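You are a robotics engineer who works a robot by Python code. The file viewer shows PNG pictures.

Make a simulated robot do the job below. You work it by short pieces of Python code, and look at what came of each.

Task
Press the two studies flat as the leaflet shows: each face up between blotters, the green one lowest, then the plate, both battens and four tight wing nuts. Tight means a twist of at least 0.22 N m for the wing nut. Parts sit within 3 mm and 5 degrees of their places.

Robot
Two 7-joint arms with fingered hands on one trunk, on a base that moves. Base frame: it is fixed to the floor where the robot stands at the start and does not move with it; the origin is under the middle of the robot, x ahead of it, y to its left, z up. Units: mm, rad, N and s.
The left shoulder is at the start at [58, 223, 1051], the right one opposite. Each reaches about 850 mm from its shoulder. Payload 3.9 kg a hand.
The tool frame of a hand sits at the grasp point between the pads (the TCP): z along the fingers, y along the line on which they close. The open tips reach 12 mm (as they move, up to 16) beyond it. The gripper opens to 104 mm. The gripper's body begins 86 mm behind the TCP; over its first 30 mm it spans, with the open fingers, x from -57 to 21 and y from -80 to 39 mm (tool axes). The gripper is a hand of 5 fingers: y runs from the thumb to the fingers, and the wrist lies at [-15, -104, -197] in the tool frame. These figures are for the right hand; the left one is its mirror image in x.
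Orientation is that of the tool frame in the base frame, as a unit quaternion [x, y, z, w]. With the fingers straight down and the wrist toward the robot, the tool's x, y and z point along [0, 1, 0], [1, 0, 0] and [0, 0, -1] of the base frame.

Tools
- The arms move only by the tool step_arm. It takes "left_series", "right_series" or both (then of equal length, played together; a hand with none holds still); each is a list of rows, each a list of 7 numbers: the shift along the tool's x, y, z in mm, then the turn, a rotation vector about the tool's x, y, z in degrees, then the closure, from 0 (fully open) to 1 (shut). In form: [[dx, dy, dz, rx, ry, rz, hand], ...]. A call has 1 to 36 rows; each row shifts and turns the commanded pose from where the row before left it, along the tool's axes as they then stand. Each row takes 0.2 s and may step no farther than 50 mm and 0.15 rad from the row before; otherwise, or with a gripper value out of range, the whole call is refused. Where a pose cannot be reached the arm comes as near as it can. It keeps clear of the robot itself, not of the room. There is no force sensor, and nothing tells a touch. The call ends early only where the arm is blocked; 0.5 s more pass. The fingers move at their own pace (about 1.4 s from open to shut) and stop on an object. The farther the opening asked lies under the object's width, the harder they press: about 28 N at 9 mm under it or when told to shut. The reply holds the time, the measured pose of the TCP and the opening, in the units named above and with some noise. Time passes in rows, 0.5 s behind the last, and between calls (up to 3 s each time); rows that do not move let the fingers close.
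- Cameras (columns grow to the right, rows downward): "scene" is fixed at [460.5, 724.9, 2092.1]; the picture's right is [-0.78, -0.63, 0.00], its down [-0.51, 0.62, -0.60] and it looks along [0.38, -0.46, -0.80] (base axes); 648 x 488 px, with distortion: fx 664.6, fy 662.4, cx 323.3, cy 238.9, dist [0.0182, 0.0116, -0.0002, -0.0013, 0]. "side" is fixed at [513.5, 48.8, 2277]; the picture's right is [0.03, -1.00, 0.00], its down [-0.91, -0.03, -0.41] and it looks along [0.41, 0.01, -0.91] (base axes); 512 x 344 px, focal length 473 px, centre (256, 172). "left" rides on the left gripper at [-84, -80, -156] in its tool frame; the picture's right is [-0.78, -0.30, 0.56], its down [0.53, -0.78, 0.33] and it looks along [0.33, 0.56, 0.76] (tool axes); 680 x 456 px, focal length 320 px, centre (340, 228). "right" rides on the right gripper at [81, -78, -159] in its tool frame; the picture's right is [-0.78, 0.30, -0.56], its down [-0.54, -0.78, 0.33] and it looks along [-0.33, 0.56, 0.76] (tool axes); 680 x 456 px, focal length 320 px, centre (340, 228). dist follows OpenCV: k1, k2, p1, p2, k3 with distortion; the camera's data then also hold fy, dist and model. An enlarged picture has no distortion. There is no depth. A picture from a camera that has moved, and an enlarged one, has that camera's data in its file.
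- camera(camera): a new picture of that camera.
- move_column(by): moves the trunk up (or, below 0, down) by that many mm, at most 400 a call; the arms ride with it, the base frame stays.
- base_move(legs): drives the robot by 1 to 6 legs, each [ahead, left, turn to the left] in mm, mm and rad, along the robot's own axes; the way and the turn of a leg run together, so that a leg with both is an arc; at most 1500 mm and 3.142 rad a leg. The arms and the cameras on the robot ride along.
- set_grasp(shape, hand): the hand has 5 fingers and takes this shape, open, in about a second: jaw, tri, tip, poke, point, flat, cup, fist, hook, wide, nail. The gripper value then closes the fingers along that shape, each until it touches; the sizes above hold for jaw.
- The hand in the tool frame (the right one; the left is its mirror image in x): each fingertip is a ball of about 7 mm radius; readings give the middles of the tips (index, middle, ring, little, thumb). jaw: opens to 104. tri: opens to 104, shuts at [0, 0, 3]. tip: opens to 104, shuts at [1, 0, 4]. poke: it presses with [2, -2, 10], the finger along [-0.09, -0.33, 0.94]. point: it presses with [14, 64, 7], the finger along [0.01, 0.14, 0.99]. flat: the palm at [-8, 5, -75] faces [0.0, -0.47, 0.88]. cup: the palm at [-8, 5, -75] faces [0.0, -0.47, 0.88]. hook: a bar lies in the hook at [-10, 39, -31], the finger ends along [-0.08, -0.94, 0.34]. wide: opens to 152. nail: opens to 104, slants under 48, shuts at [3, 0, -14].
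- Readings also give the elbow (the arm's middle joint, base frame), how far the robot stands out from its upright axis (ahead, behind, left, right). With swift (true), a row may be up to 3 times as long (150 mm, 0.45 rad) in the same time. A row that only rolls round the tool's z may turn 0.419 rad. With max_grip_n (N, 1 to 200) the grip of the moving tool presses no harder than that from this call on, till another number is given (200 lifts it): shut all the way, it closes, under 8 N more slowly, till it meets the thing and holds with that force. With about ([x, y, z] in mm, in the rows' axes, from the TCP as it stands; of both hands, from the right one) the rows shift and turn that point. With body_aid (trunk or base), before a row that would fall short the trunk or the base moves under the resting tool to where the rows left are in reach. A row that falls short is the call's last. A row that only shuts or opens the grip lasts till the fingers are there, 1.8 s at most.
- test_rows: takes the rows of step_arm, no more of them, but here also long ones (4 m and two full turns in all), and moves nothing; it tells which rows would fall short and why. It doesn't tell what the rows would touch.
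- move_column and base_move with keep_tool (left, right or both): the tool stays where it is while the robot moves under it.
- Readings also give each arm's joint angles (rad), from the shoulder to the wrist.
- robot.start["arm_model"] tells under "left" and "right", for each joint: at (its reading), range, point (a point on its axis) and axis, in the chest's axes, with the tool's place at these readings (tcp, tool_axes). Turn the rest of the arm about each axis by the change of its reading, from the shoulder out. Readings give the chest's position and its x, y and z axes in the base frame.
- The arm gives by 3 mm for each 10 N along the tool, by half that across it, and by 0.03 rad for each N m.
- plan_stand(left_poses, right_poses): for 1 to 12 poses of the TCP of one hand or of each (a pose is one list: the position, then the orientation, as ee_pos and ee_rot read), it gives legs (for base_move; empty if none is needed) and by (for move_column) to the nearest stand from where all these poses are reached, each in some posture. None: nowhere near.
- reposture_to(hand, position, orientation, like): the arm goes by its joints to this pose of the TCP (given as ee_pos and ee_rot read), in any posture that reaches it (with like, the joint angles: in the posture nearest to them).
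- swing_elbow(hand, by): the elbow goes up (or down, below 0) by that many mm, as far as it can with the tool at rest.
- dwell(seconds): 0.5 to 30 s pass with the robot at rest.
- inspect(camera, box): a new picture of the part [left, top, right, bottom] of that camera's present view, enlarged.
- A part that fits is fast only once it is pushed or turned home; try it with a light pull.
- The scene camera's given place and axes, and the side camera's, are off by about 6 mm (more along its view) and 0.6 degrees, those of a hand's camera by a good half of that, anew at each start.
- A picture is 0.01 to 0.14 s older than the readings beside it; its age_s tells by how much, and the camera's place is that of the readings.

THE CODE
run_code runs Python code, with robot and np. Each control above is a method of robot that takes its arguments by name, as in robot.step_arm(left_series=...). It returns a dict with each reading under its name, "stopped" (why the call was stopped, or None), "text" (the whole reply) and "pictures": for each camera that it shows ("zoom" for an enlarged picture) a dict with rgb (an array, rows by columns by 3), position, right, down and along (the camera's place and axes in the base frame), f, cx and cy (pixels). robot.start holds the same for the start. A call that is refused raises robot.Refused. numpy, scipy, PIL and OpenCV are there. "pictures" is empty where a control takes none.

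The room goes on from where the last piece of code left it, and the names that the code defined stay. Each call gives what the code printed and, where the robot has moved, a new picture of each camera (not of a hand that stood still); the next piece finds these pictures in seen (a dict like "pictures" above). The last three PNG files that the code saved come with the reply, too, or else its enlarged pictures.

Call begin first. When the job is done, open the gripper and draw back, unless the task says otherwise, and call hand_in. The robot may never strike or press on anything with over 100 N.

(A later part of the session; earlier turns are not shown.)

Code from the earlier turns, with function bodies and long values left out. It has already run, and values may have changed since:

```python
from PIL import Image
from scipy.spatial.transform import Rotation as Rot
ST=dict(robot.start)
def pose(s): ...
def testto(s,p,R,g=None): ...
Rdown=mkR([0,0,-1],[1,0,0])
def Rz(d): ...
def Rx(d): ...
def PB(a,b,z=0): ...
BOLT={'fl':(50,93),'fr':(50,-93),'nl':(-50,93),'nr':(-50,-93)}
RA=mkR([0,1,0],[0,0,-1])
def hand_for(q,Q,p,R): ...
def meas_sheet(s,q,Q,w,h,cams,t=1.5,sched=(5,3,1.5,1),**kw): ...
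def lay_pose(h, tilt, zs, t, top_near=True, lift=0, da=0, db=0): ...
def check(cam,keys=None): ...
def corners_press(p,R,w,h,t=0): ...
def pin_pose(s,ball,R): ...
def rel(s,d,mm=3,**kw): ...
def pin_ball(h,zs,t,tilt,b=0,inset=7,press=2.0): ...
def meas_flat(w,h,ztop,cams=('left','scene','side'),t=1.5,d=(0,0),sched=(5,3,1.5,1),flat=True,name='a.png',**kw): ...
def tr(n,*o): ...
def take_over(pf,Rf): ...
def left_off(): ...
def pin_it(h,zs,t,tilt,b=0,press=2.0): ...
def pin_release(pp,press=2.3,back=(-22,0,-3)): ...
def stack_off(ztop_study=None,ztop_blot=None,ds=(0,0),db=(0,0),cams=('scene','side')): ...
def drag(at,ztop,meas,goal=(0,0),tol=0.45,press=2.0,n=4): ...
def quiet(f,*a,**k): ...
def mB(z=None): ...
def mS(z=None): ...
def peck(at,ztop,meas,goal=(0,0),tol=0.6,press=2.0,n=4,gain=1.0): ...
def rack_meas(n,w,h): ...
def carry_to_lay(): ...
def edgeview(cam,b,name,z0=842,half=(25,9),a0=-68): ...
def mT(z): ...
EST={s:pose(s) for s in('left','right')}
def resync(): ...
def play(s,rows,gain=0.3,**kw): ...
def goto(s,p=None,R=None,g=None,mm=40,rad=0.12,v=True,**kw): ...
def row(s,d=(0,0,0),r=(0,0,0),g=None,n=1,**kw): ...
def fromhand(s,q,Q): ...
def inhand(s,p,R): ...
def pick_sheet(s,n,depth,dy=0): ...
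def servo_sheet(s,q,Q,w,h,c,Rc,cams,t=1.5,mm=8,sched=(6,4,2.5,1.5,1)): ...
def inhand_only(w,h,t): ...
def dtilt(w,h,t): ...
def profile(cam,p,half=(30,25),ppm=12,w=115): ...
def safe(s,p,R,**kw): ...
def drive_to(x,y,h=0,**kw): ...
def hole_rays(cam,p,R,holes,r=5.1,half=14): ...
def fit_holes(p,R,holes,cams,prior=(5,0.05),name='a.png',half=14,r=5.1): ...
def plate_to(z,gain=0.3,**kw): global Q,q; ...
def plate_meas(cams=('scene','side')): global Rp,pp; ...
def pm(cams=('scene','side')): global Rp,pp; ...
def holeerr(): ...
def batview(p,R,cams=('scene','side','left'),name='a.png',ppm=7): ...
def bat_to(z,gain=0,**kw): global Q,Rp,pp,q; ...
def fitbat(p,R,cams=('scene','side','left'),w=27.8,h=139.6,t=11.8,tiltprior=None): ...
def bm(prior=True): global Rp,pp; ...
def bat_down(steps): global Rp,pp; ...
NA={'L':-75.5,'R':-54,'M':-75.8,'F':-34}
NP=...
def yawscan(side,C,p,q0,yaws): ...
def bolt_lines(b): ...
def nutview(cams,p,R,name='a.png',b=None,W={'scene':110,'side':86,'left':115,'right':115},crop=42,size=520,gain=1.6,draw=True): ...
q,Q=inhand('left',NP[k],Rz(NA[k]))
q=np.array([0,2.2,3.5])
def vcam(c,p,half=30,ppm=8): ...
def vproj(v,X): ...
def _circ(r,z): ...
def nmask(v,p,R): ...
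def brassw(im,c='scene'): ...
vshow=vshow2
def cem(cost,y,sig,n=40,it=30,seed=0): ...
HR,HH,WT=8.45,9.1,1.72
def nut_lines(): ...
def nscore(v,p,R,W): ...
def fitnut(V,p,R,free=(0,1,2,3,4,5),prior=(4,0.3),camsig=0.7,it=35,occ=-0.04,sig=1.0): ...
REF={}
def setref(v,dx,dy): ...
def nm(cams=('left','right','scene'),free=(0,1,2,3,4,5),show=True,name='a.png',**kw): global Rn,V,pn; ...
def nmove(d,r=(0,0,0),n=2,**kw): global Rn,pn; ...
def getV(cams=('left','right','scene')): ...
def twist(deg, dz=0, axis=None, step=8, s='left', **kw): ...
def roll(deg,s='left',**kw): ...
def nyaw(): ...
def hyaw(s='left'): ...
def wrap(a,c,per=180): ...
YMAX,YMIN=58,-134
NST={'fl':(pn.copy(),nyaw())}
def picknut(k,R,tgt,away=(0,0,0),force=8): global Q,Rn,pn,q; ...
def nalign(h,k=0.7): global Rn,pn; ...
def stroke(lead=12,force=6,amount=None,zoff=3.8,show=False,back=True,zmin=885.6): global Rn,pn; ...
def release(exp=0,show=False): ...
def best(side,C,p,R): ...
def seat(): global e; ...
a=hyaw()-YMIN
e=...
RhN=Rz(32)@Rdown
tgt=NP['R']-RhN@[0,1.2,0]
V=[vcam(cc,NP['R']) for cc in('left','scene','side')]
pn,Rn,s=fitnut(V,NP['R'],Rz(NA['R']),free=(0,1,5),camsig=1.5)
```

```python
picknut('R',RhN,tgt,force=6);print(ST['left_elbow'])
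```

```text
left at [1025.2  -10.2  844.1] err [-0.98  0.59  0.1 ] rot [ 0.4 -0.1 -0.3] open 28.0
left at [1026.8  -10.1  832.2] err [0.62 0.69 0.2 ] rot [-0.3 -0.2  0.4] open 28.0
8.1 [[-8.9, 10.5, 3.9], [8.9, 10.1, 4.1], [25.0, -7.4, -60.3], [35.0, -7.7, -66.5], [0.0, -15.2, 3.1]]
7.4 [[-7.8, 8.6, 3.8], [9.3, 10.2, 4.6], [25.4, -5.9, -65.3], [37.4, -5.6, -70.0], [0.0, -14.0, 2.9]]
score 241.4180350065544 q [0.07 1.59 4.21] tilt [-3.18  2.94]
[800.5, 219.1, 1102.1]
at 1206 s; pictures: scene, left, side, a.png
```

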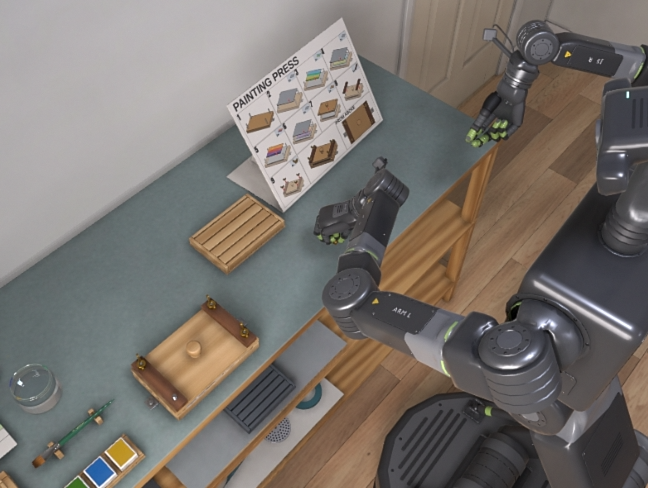

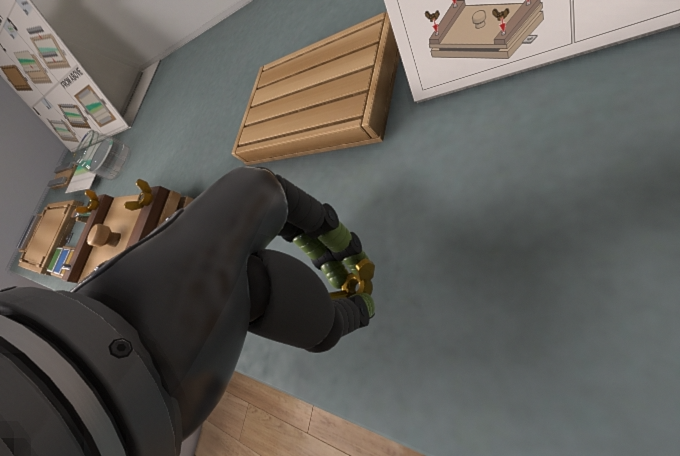

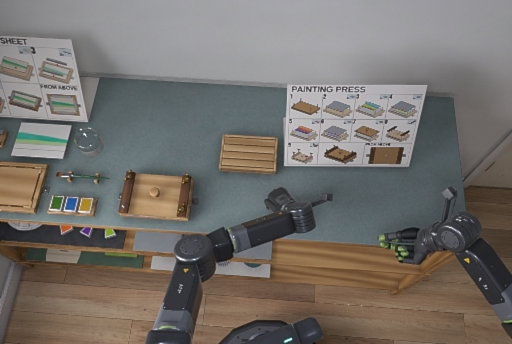

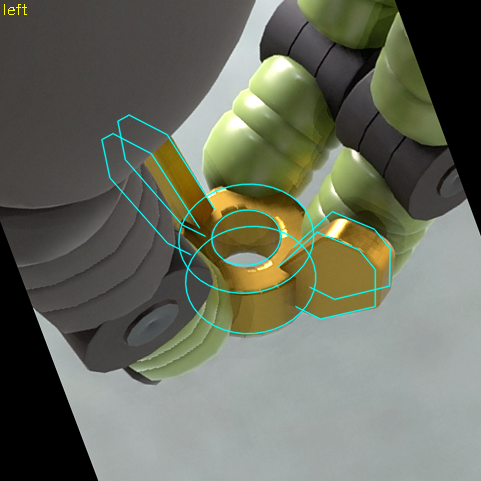

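```python
safe('left',np.array([1030,60,930.]),RhN,mm=25)
safe('left',np.array([1030,260,1010.]),RhN,mm=35)
drive_to(512,205,0);print(ST['left_opening'],pose('left')[0],pose('right')[0])
bk='nl';bp=PB(*BOLT[bk],882.1);AX=bp.copy();VC=bp+[0,0,10];REF.clear()
RhS=Rz(50)@Rdown
safe('left',bp+[0,0,70],RhS,mm=30,rad=0.1)
safe('right',np.array([920,150,1020.]),RA,mm=45)
safe('right',np.array([935,245,930.]),RA,mm=40);print(ST['right_elbow'])
safe('left',bp+[0,0,HH+12]-RhS@q,RhS,mm=12)
print(ST['left_joint angles'],ST['left_elbow'],ST["left joints allow a turn about the tool's z of"],ST['left_opening'])
pn,Rn=fromhand('left',q,Q);e=nm()
```

```text
left at [1029.7   59.6  931.9] err [-0.3 -0.4  1.9] rot [0.  0.3 0.4] open 7.4
left at [1031.5  260.4 1010.8] err [1.5 0.4 0.8] rot [-0.   0.2 -0.2] open 7.4
robot [514.2, 202.5, 0.007] chest [485.5, 203.5, 1261.1]
7.4 [1041.4  446.1 1008.9] [ 871.4  -73.2 1101.8]
left at [1018.   490.7  953. ] err [-1.29  0.04  0.9 ] rot [-0.2  0.1 -0.1] open 7.4
right at [ 921.3  149.6 1018.1] err [ 1.3 -0.4 -1.9] rot [-0.2  0.4 -0.1] open 6.4
right at [934.9 245.6 930.6] err [-0.1  0.6  0.6] rot [-0.2 -0.2 -0.2] open 6.4
[706.4, -167.3, 1031.0]
left at [1019.1  489.2  909.3] err [ 0.77 -0.2   1.89] rot [-0.  -0.1 -0.1] open 7.3
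[1.0, 0.768, -1.274, 1.714, 0.52, -1.639, 1.759] [732.0, 642.3, 1133.2] [4.014, -1.571] 7.3
nut bottom-bolt top [ 0.82 -2.83 13.27] tilt [-4.9  3.2] yaw -28 score 532 inhand [-0.7 -0.5  4.9] open 7.3 [None] hand-EST [ 0.5 -0.1  1.3]
at 1218 s; pictures: scene, right, left, side, a.png
```

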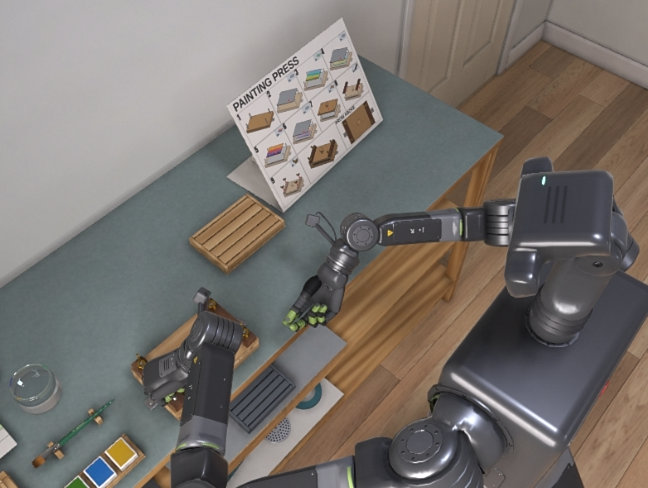

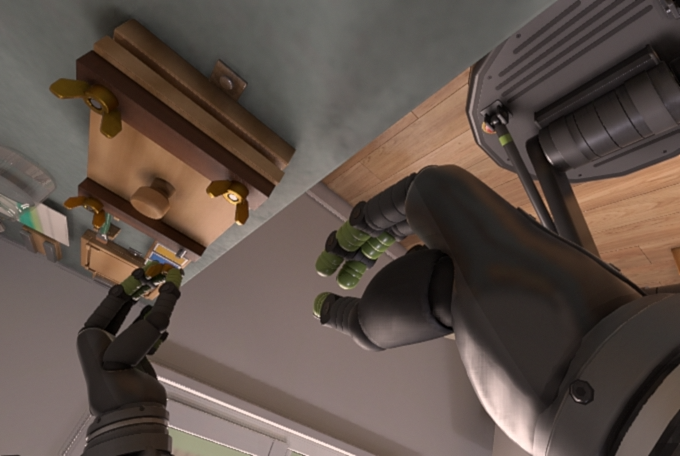

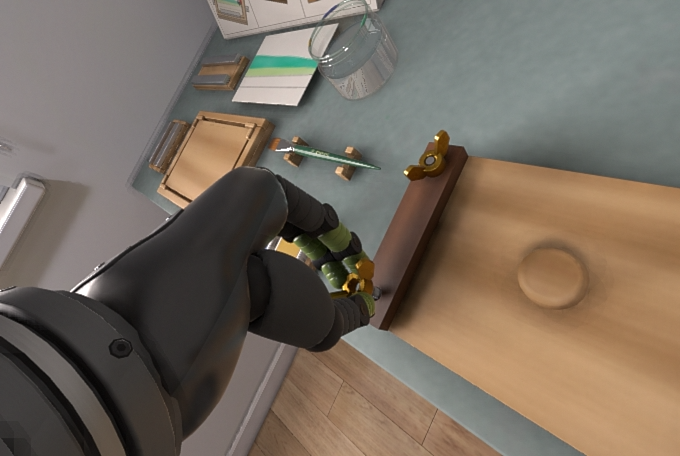

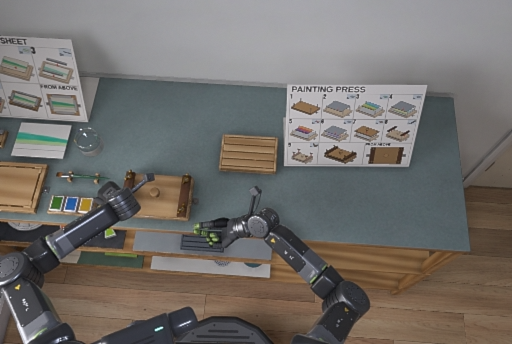

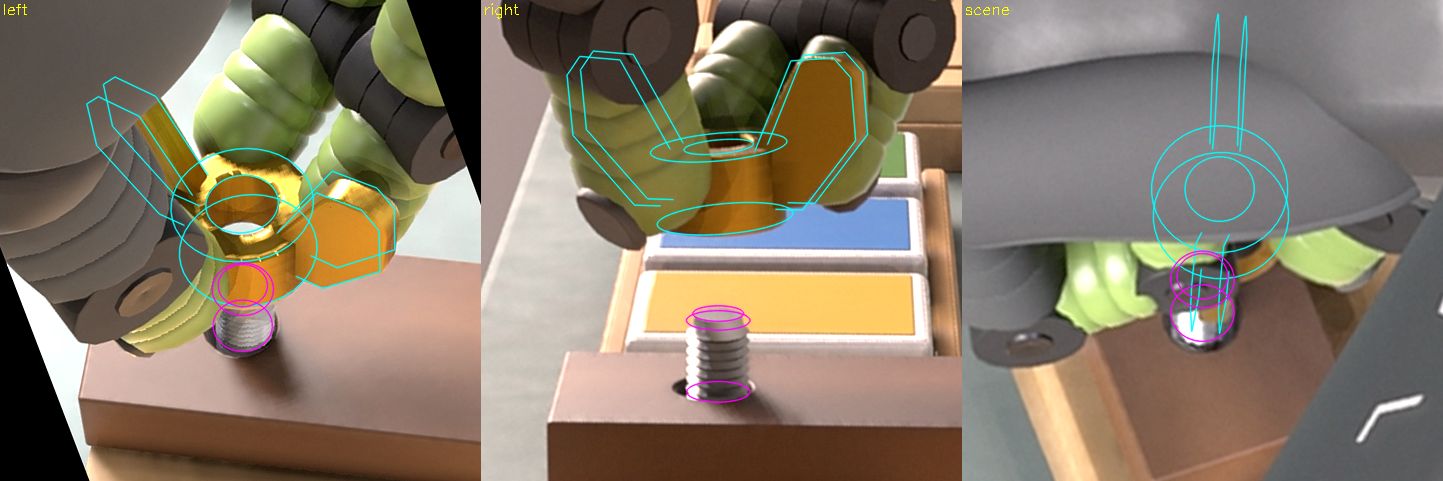

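```python
v=V[1];o=np.array([v['o2']@v['ex'],v['o2']@v['ey']]);print(o);REF.update(off=o+[-0.05,0.25])
e=nm(show=False)
nalign(4.0,k=0.7);e=nm()
```

```text
[-0.41 -0.4 ]
nut bottom-bolt top [ 0.72 -3.67 13.84] tilt [-4.4  3. ] yaw -27 score 534 inhand [-1.3 -1.2  4.3] open 7.3 [[0.0, 0.0, 0.0]] hand-EST [ 0.5 -0.1  1.3]
nut bottom-bolt top [-0.16  0.77  4.07] tilt [ 0.8 -0.1] yaw -25 score 527 inhand [-1.2  0.4  3.3] open 7.3 [[0.1, 0.1, 0.1]] hand-EST [-0.2 -0.8  0.3]
at 1219 s; pictures: scene, right, left, side, a.png
```

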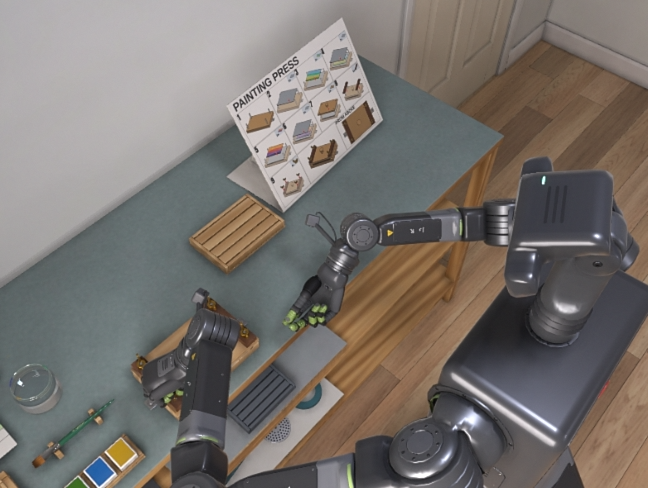

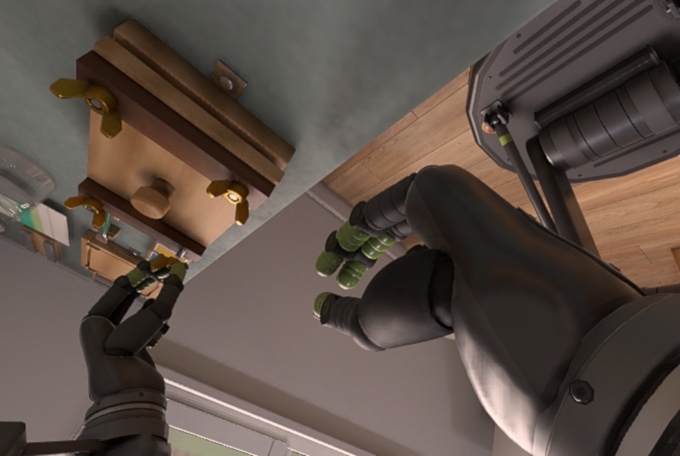

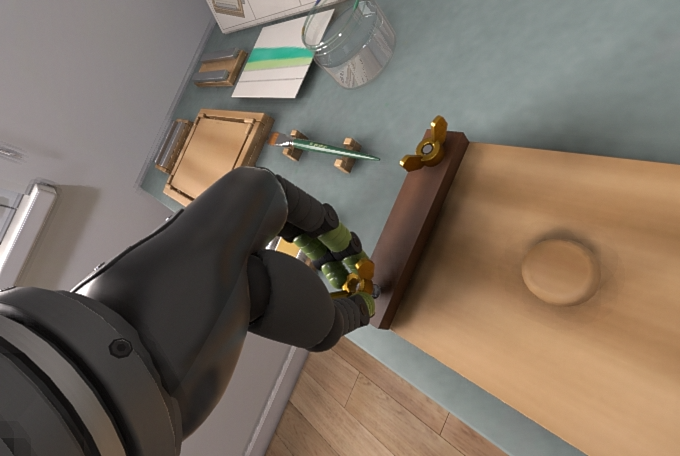

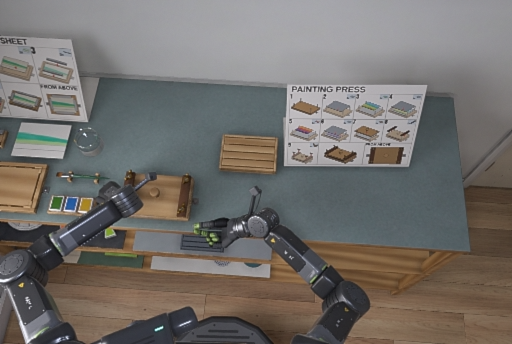

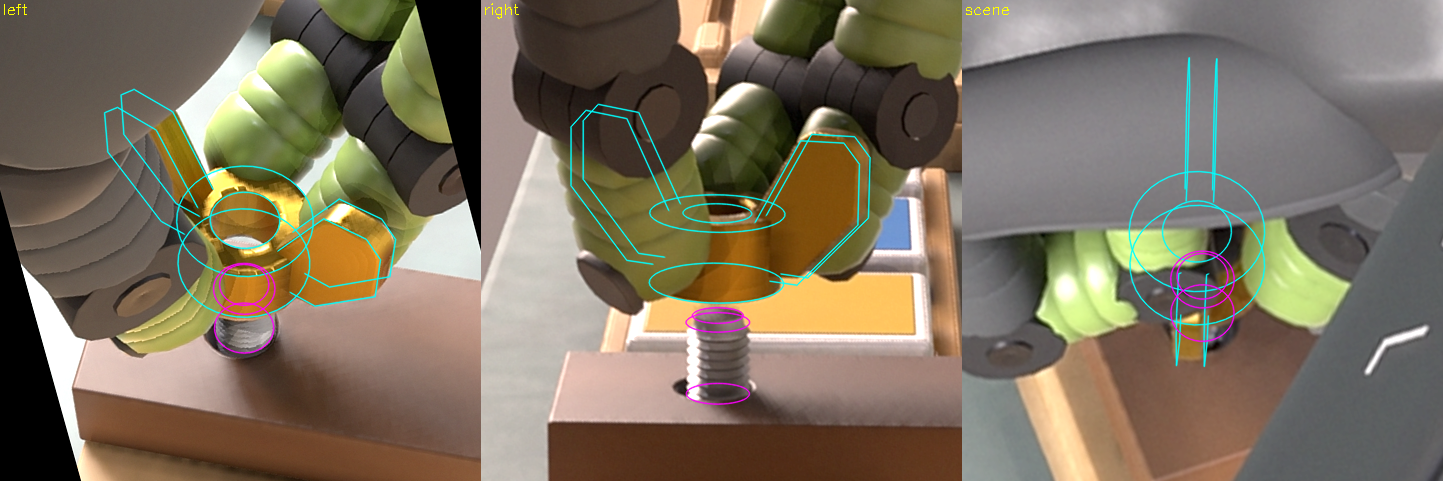

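```python
seat()
```

```text
nut bottom-bolt top [0.08 0.83 1.77] tilt [ 1.1 -0.4] yaw -24 score 518 inhand [-0.9  0.3  3.1] open 7.3 [[-0.0, -0.0, 0.0]] hand-EST [ 0.2 -0.3  0.6]
nut bottom-bolt top [-0.05  0.36 -1.95] tilt [1.8 0.3] yaw -24 score 511 inhand [ 0.1 -0.1  3.9] open 7.3 [[-0.0, -0.0, -0.0]] hand-EST [ 1.3 -0.6  0.6]
nut bottom-bolt top [-0.09 -0.08 -3.69] tilt [2.  0.1] yaw -27 score 520 inhand [-0.7 -0.4  4.7] open 6.2 [[0.1, -0.0, -0.0]] hand-EST [ 0.9 -0.4  1.4]
nut bottom-bolt top [ 0.12 -0.53 -4.71] tilt [-1.   1.1] yaw -27 score 495 inhand [-0.9 -1.   3.9] open 6.6 [[-0.1, 0.1, 0.1]] hand-EST [ 0.8 -0.1  0.6]
[[-9.4, 8.9, 3.4], [7.9, 10.0, 4.0], [24.6, -5.1, -62.9], [36.6, -5.8, -68.9], [0.0, -14.1, 3.0]]
at 1223 s; pictures: scene, left, side, b.png, a.png
```

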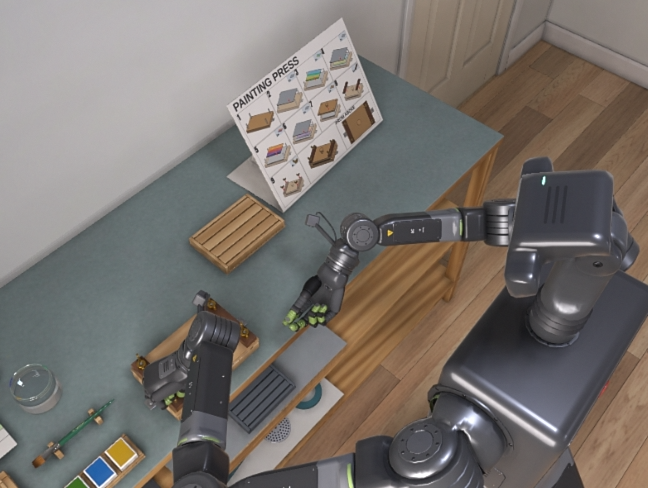

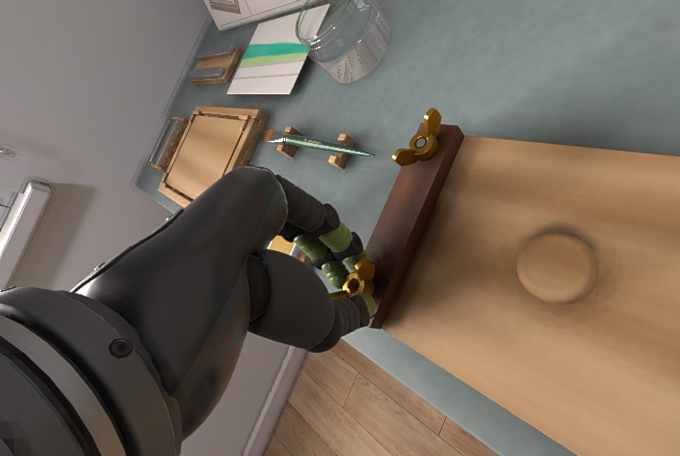

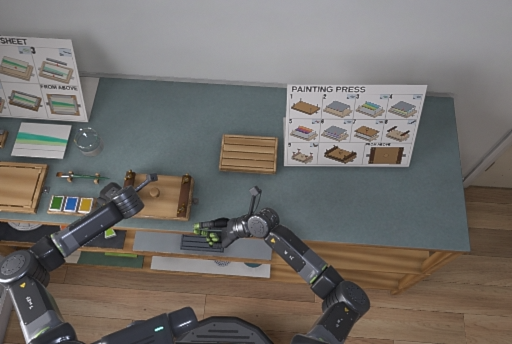

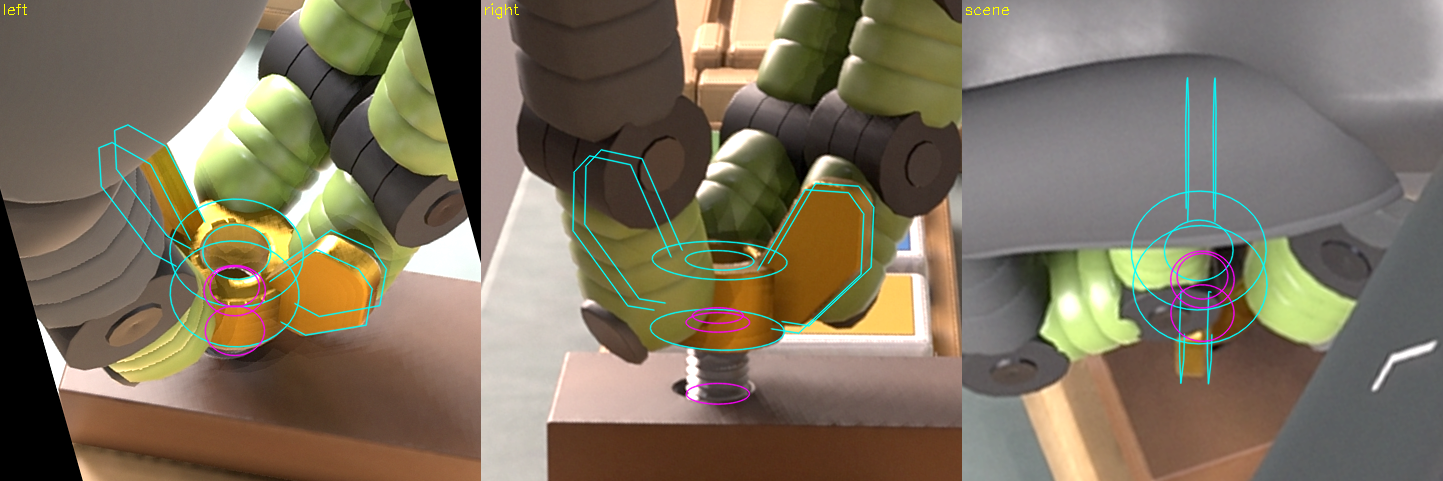

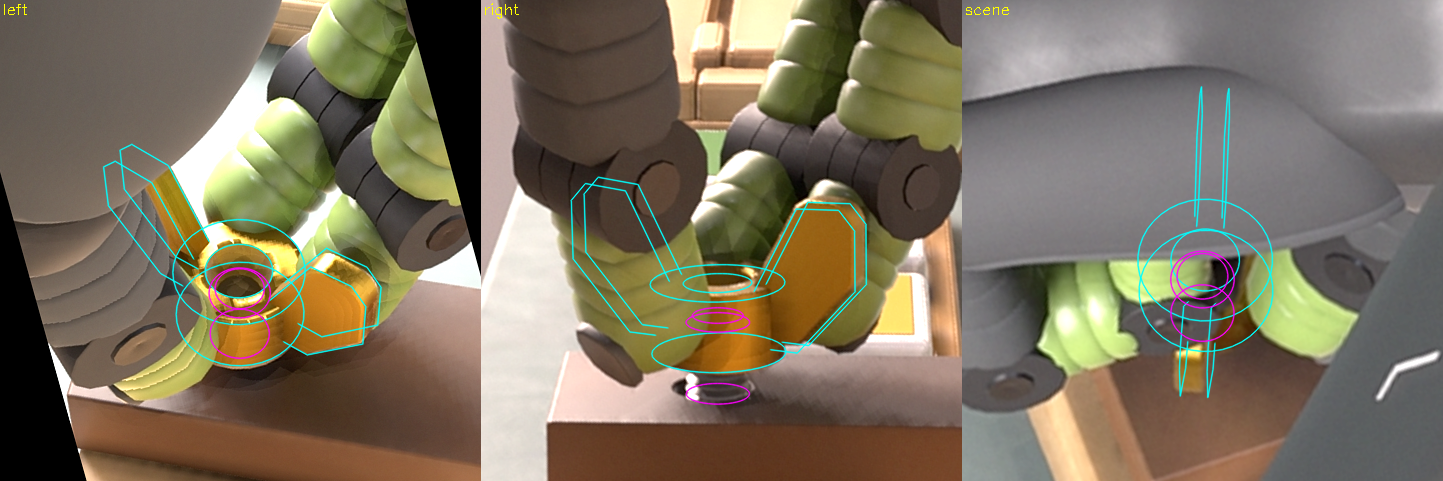

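```python
a=hyaw()-YMIN
twist(-a,dz=-0.6);Rn=Rz(nyaw()-a);print(ST['left_elbow']);e=release(a,show=True)
for i in range(3):
    z0=e[2];e=stroke(show=(i==2),zmin=886.8)
    if z0-e[2]<0.05: nm();break
```

```text
[798.8, 578.8, 1166.5]
nut bottom-bolt top [ 0.18 -0.53 -5.1 ] tilt [-0.6  0.2] yaw 159 score 843 inhand [ 1.9  1.9 31. ] open 34.1 [[0.2, 0.2, -0.0]] hand-EST [-0.4 -0.8 -0.4]
  turned 174
stroke from 57 by 191 open 10.2->7.8 lag -0.1 [[-10.0, 10.0, 4.8], [9.6, 11.0, 3.8], [0.3, -13.5, 3.2]]
nut bottom-bolt top [ 0.17 -0.28 -5.63] tilt [-1.3 -1.2] yaw -31 score 825 inhand [ 0.2 -1.3 33. ] open 33.5 [[0.3, 0.1, 0.1]] hand-EST [ 0.2 -0.2  0.5]
  turned 190
stroke from 47 by 181 open 10.7->8.9 lag 0.1 [[-9.9, 12.2, 3.9], [8.9, 9.7, 2.7], [0.9, -13.0, 3.2]]
nut bottom-bolt top [-0.02  0.22 -6.5 ] tilt [-0.7 -0.1] yaw 157 score 835 inhand [ 2.3 -1.1 33.1] open 33.3 [[0.3, -0.0, 0.1]] hand-EST [ 0.6 -0.3  0.5]
  turned 173
stroke from 55 by 189 open 8.4->7.0 lag -0.1 [[-8.6, 11.3, 5.2], [9.8, 9.6, 2.9], [-1.3, -13.2, 3.5]]
nut bottom-bolt top [ 0.07 -0.37 -6.89] tilt [-0.7 -0.9] yaw -25 score 818 inhand [ 0.6 -0.9 32.7] open 32.6 [[0.3, 0.1, -0.1]] hand-EST [-0.3 -0.1  0.5]
  turned 182
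at 1279 s; pictures: scene, left, side, a.png
```

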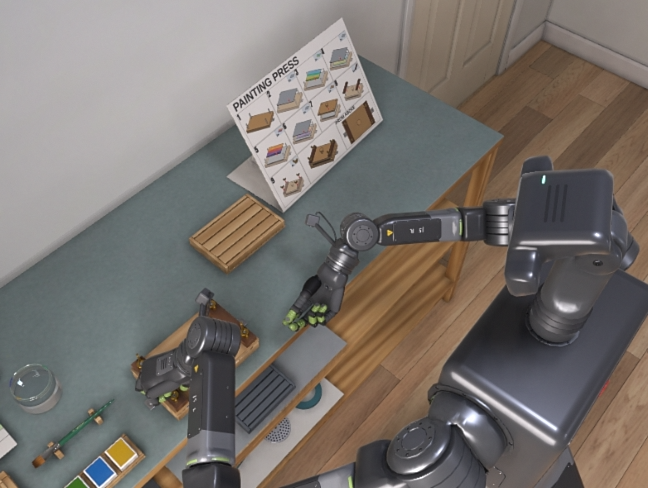

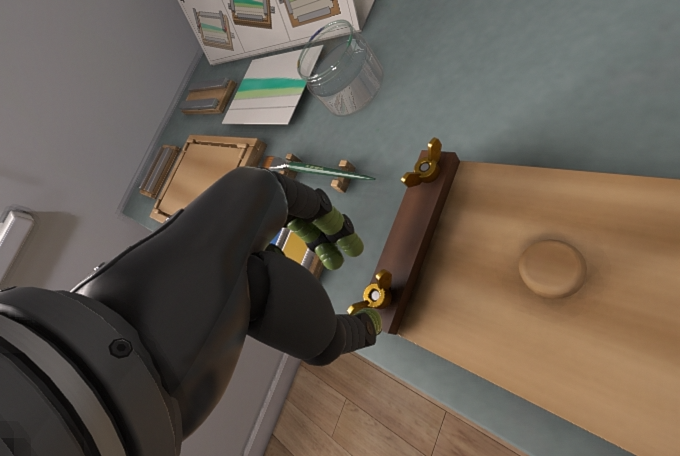

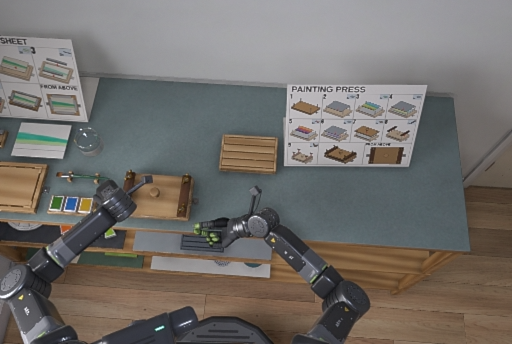

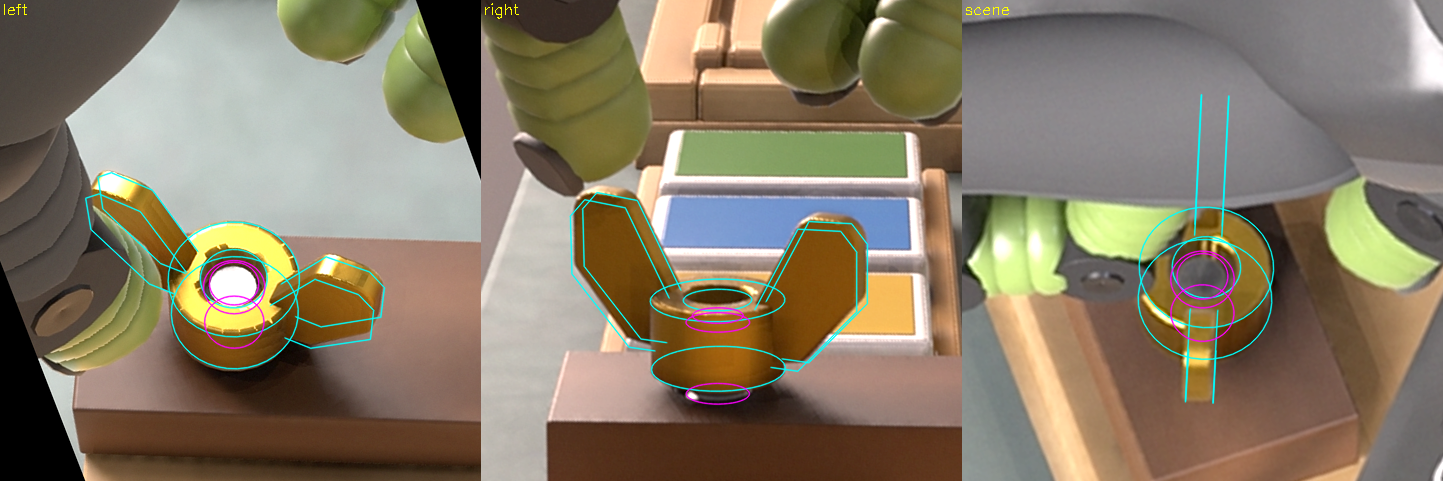

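```python
for i in range(3):
    z0=e[2];e=stroke(show=(i==2),zmin=886.8)
NST['nl']=(pn.copy(),nyaw())
im=profile('right',PB(-50,-93,875),half=(22,14),ppm=20);Image.fromarray(np.clip(im*1.5,0,255).astype(np.uint8)).save('b.png')
```

```text
stroke from 53 by 187 open 7.9->9.2 lag 0.0 [[-9.3, 11.5, 4.1], [9.0, 11.8, 3.2], [0.3, -12.2, 2.5]]
nut bottom-bolt top [ 0.14  0.42 -7.57] tilt [-1.  -0.9] yaw 152 score 801 inhand [ 0.1 -1.4 32.7] open 33.3 [[0.4, -0.0, -0.1]] hand-EST [-0.2  0.2  0.2]
  turned 183
stroke from 50 by 184 open 8.7->7.3 lag 0.1 [[-9.2, 11.1, 5.0], [8.5, 10.0, 5.2], [0.1, -13.4, 3.1]]
nut bottom-bolt top [ 0.2   0.37 -8.36] tilt [-0.8 -0.7] yaw -26 score 789 inhand [ 0.9 -1.5 33. ] open 33.8 [[0.2, 0.2, 0.1]] hand-EST [ 0.6 -0.2 -0. ]
  turned 178
stroke from 52 by 186 open 10.5->8.0 lag 0.0 [[-9.1, 9.3, 3.9], [7.7, 9.8, 4.3], [-0.4, -12.5, 2.5]]
nut bottom-bolt top [ 0.07  0.38 -8.83] tilt [-0.7 -1. ] yaw 155 score 773 inhand [ 0.1  0.2 32.6] open 31.9 [[-0.2, 0.4, 0.3]] hand-EST [-0.2 -0.2  0.2]
  turned 179
elev 32.15786683025277 dist 257.51714626842084
at 1324 s; pictures: scene, side, a.png, b.png
```

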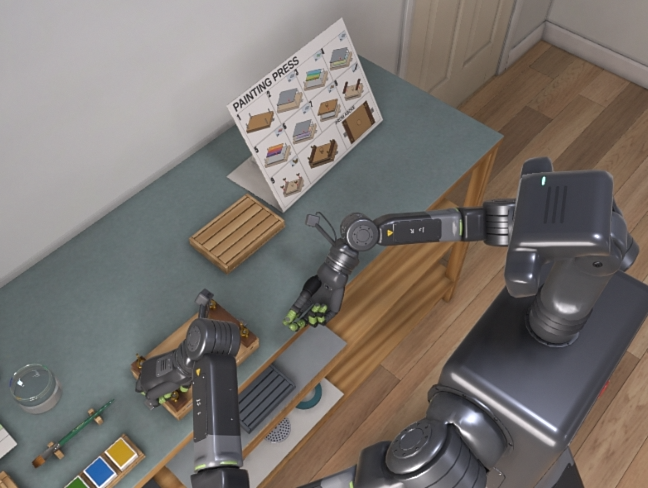

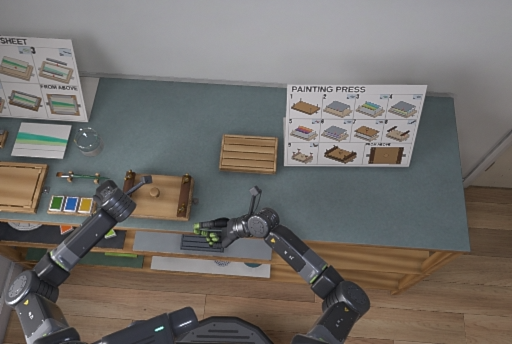

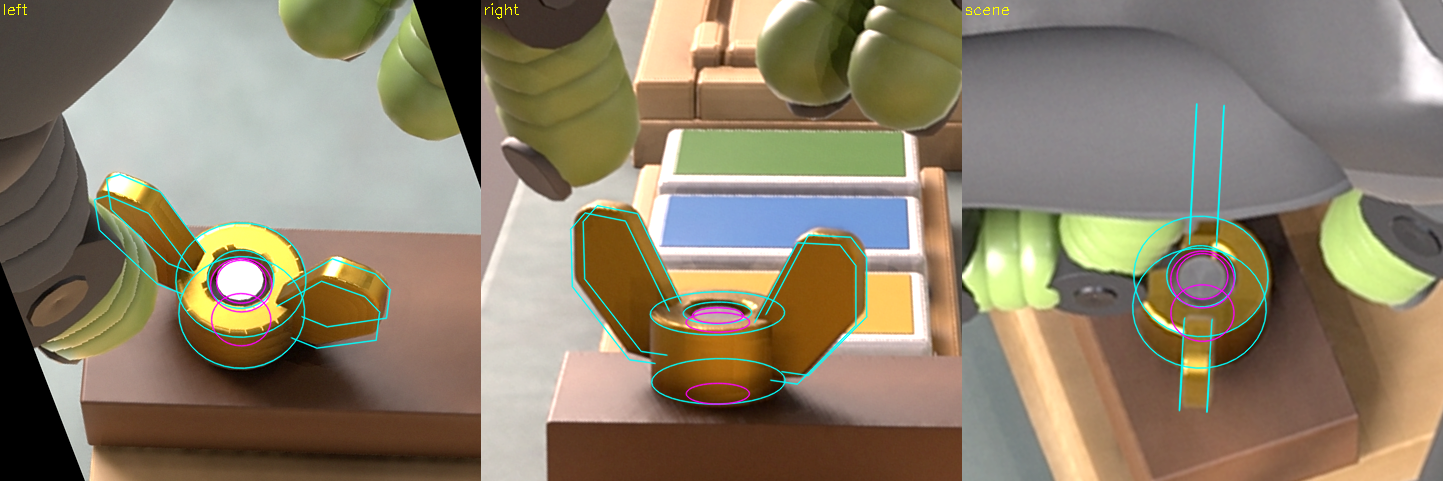

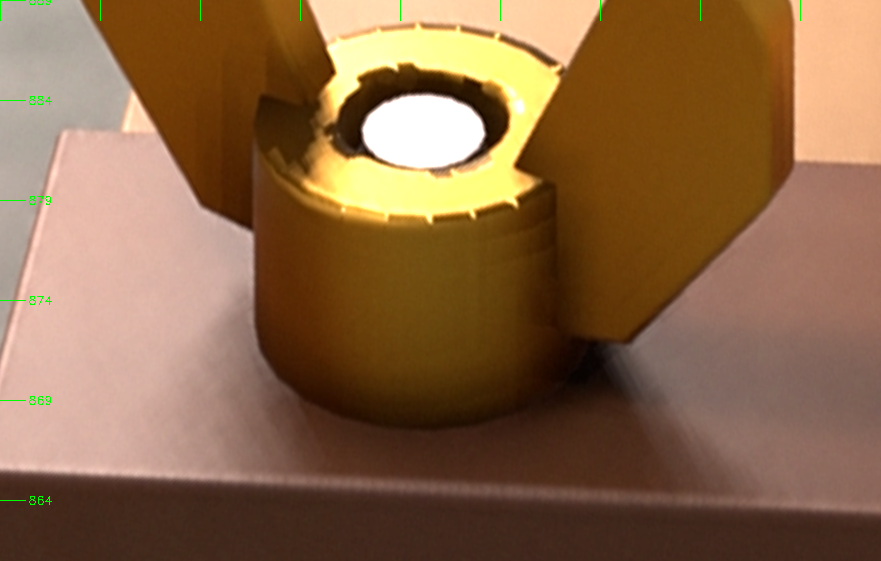

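```python
def ny(cams=('left','right','scene','side'),show=False,name='a.png',guess=None):
    global pn,Rn,V
    V=getV(cams);c=np.array([AX[0],AX[1],pn[2]]);y=nyaw() if guess is None else guess
    p1,R1,s=fitnut(V,c,Rz(y),free=(5,),prior=(4,0.5),camsig=1.0,sig=2.0,it=18);Rn=R1
    if show: vshow(V,c,Rn,None,name=name)
    return y+wrap(nyaw()-y,0,360)
def grip(lead=12,force=6,z=886.3,y0=None):
    if y0 is None: y0=wrap(nyaw()+90-lead,YMAX-90+8);y0=min(y0,YMAX)
    R=Rz(y0)@Rdown;p=np.array([AX[0],AX[1],z])-R@[0,1.0,0]
    if abs(y0-hyaw())>12: roll(y0-hyaw())
    goto('left',p+[0,0,8],R,mm=12,v=False);goto('left',p,R,mm=5,v=False)
    row('left',g=1.0,n=1,max_grip_n=force,gain=0);row('left',n=1,gain=0)
def creep(maxrel=30,step=16,nmax=12):
    global Rn
    y=ny();rel=wrap(y+90-hyaw(),0);print('hand %.0f nut %.0f rel %.0f'%(hyaw(),y,rel))
    for i in range(nmax):
        a=min(step,hyaw()-YMIN)
        if a<3: return False
        r=twist(-a)
        if r.get('stopped'): return True
        y1=ny(guess=y-a*0.7);rel=wrap(y1+90-hyaw(),20);p1,R1=pose('left')
        print('hand %.0f nut %.0f (%.0f) rel %.0f lag %.1f'%(hyaw(),y1,y1-y,rel,np.degrees(Rot.from_matrix(R1@EST['left'][1].T).as_rotvec()[2])),(R1.T@(p1-EST['left'][0])).round(1),ST['left_opening'],np.array(ST['left_fingertips'])[[0,1,4]].tolist());y=y1
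        if rel>maxrel: return True
    return False
grip();st=creep();ny(show=True);print(st)
```

```text
hand 52 nut 157 rel 15
hand 36 nut 143 (-15) rel 16 lag 0.2 [ 0.4 -0.2  1.4] 9.5 [[-9.3, 10.2, 5.6], [8.9, 11.7, 2.9], [0.3, -13.9, 2.9]]
hand 20 nut 126 (-17) rel 15 lag 0.0 [ 0.5 -0.1  1.2] 8.8 [[-9.4, 8.7, 6.1], [9.6, 10.0, 2.9], [0.3, -13.9, 2.9]]
hand 4 nut 111 (-15) rel 17 lag 0.3 [ 0.2 -0.3  1.3] 8.2 [[-9.4, 8.7, 6.1], [8.8, 10.2, 4.2], [0.3, -13.9, 2.9]]
hand -12 nut 96 (-15) rel 18 lag 0.1 [-1.2 -1.   0.3] 9.6 [[-7.5, 10.0, 4.9], [9.6, 9.4, 2.6], [-0.2, -14.0, 1.9]]
hand -28 nut 79 (-17) rel 17 lag 0.3 [-1.9 -0.9  0.5] 9.5 [[-7.5, 10.0, 4.9], [9.9, 10.8, 3.6], [-0.2, -14.0, 1.9]]
hand -44 nut 65 (-14) rel 18 lag 0.0 [-2.2 -0.3  0.5] 9.5 [[-7.5, 10.0, 4.9], [9.9, 10.8, 3.6], [-0.1, -12.6, 2.3]]
hand -60 nut 52 (-13) rel 21 lag 0.1 [-2.2  0.4  0.5] 9.7 [[-7.5, 10.0, 4.9], [9.5, 10.3, 2.8], [0.2, -14.9, 2.2]]
hand -76 nut 39 (-13) rel 25 lag 0.1 [-1.9  1.   0.6] 10.0 [[-7.5, 10.0, 4.9], [9.5, 10.3, 2.8], [0.2, -14.9, 2.2]]
hand -92 nut 18 (-22) rel 19 lag 0.0 [-2.4  1.6  0.3] 8.3 [[-7.5, 10.0, 4.9], [8.9, 10.4, 3.1], [1.0, -13.4, 3.6]]
hand -108 nut 5 (-13) rel 22 lag 0.1 [-0.1  1.1  0.5] 8.2 [[-7.5, 10.0, 4.9], [9.2, 9.9, 3.1], [1.0, -13.4, 3.6]]
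hand -124 nut -8 (-13) rel 26 lag -0.1 [0.3 1.1 0.2] 8.2 [[-7.2, 11.2, 5.0], [9.2, 9.9, 3.1], [-0.1, -13.0, 2.8]]
hand -134 nut -17 (-9) rel 27 lag 0.2 [0.4 1.1 0.4] 8.2 [[-7.2, 11.2, 5.0], [9.2, 9.9, 3.1], [-0.1, -13.0, 2.8]]
False
at 1339 s; pictures: scene, left, side, a.png
```

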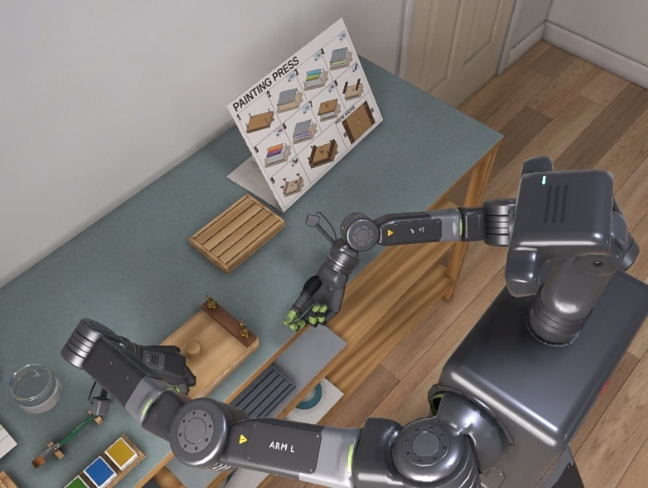

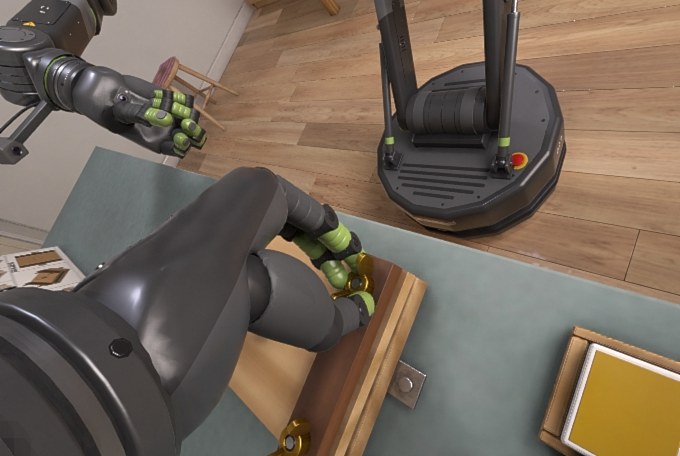

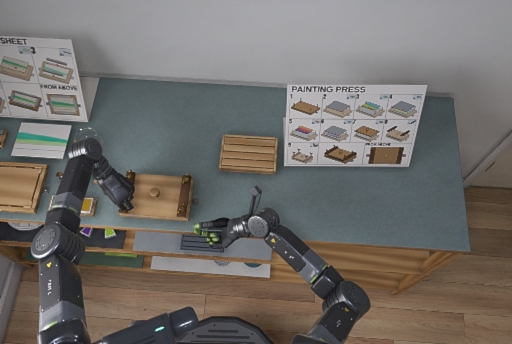

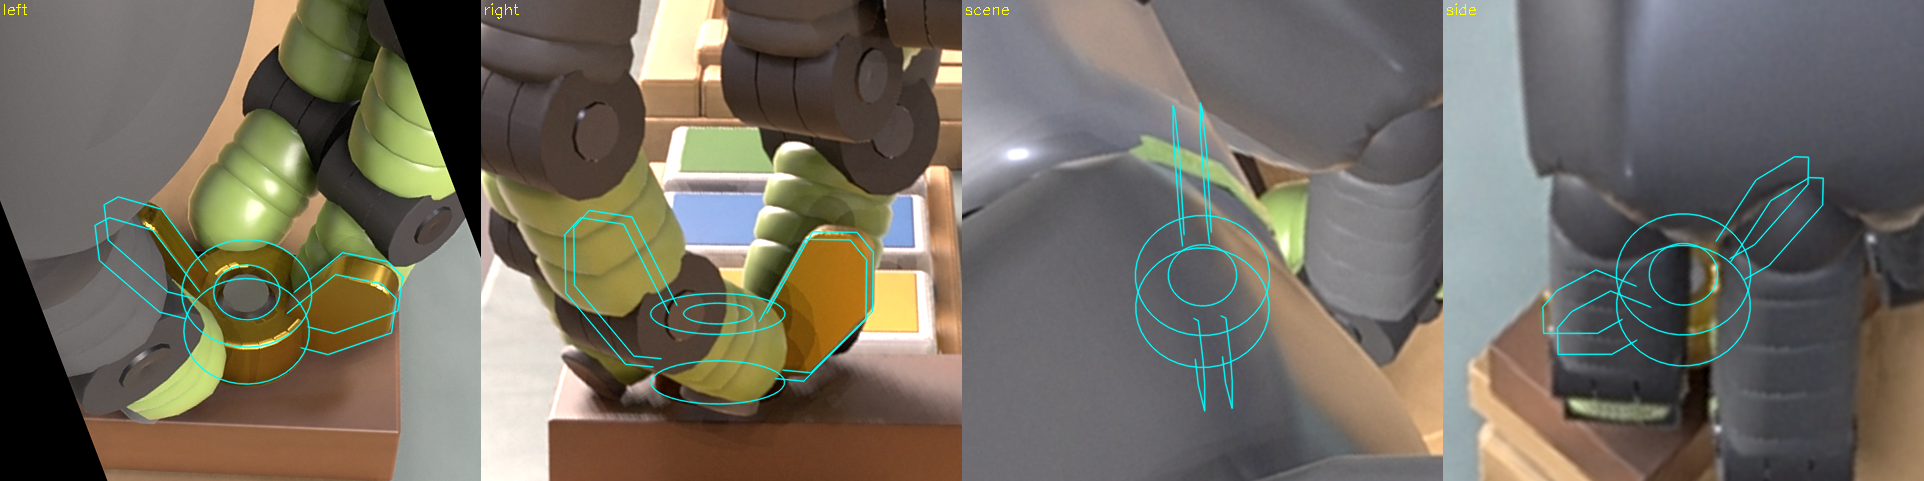

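```python
e=release(0)
grip(lead=15);st=creep(maxrel=33);ny(show=True);print(st)
```

```text
nut bottom-bolt top [ 0.36  0.12 -9.93] tilt [-1.1  0.3] yaw -19 score 731 inhand [-2.  -1.3 33.4] open 32.5 [[1.0, -0.0, -0.2]] hand-EST [-0.5  0.6  0.2]
  turned 2
hand 56 nut -20 rel 14
hand 40 nut -23 (-3) rel 27 lag 0.2 [ 0.6  0.7 -0.2] 6.9 [[-10.0, 10.2, 5.2], [9.2, 10.4, 2.7], [-2.3, -14.1, 3.0]]
hand 24 nut -36 (-13) rel 30 lag 0.2 [ 0.3  0.8 -0.2] 7.2 [[-8.8, 10.5, 5.2], [9.2, 10.4, 2.7], [-2.3, -14.1, 3.0]]
hand 8 nut -48 (-12) rel 35 lag 0.0 [ 0.5  1.1 -0.2] 7.8 [[-8.8, 10.5, 5.2], [9.2, 10.4, 2.7], [-2.3, -14.1, 3.0]]
True
at 1350 s; pictures: scene, right, left, side, a.png
```

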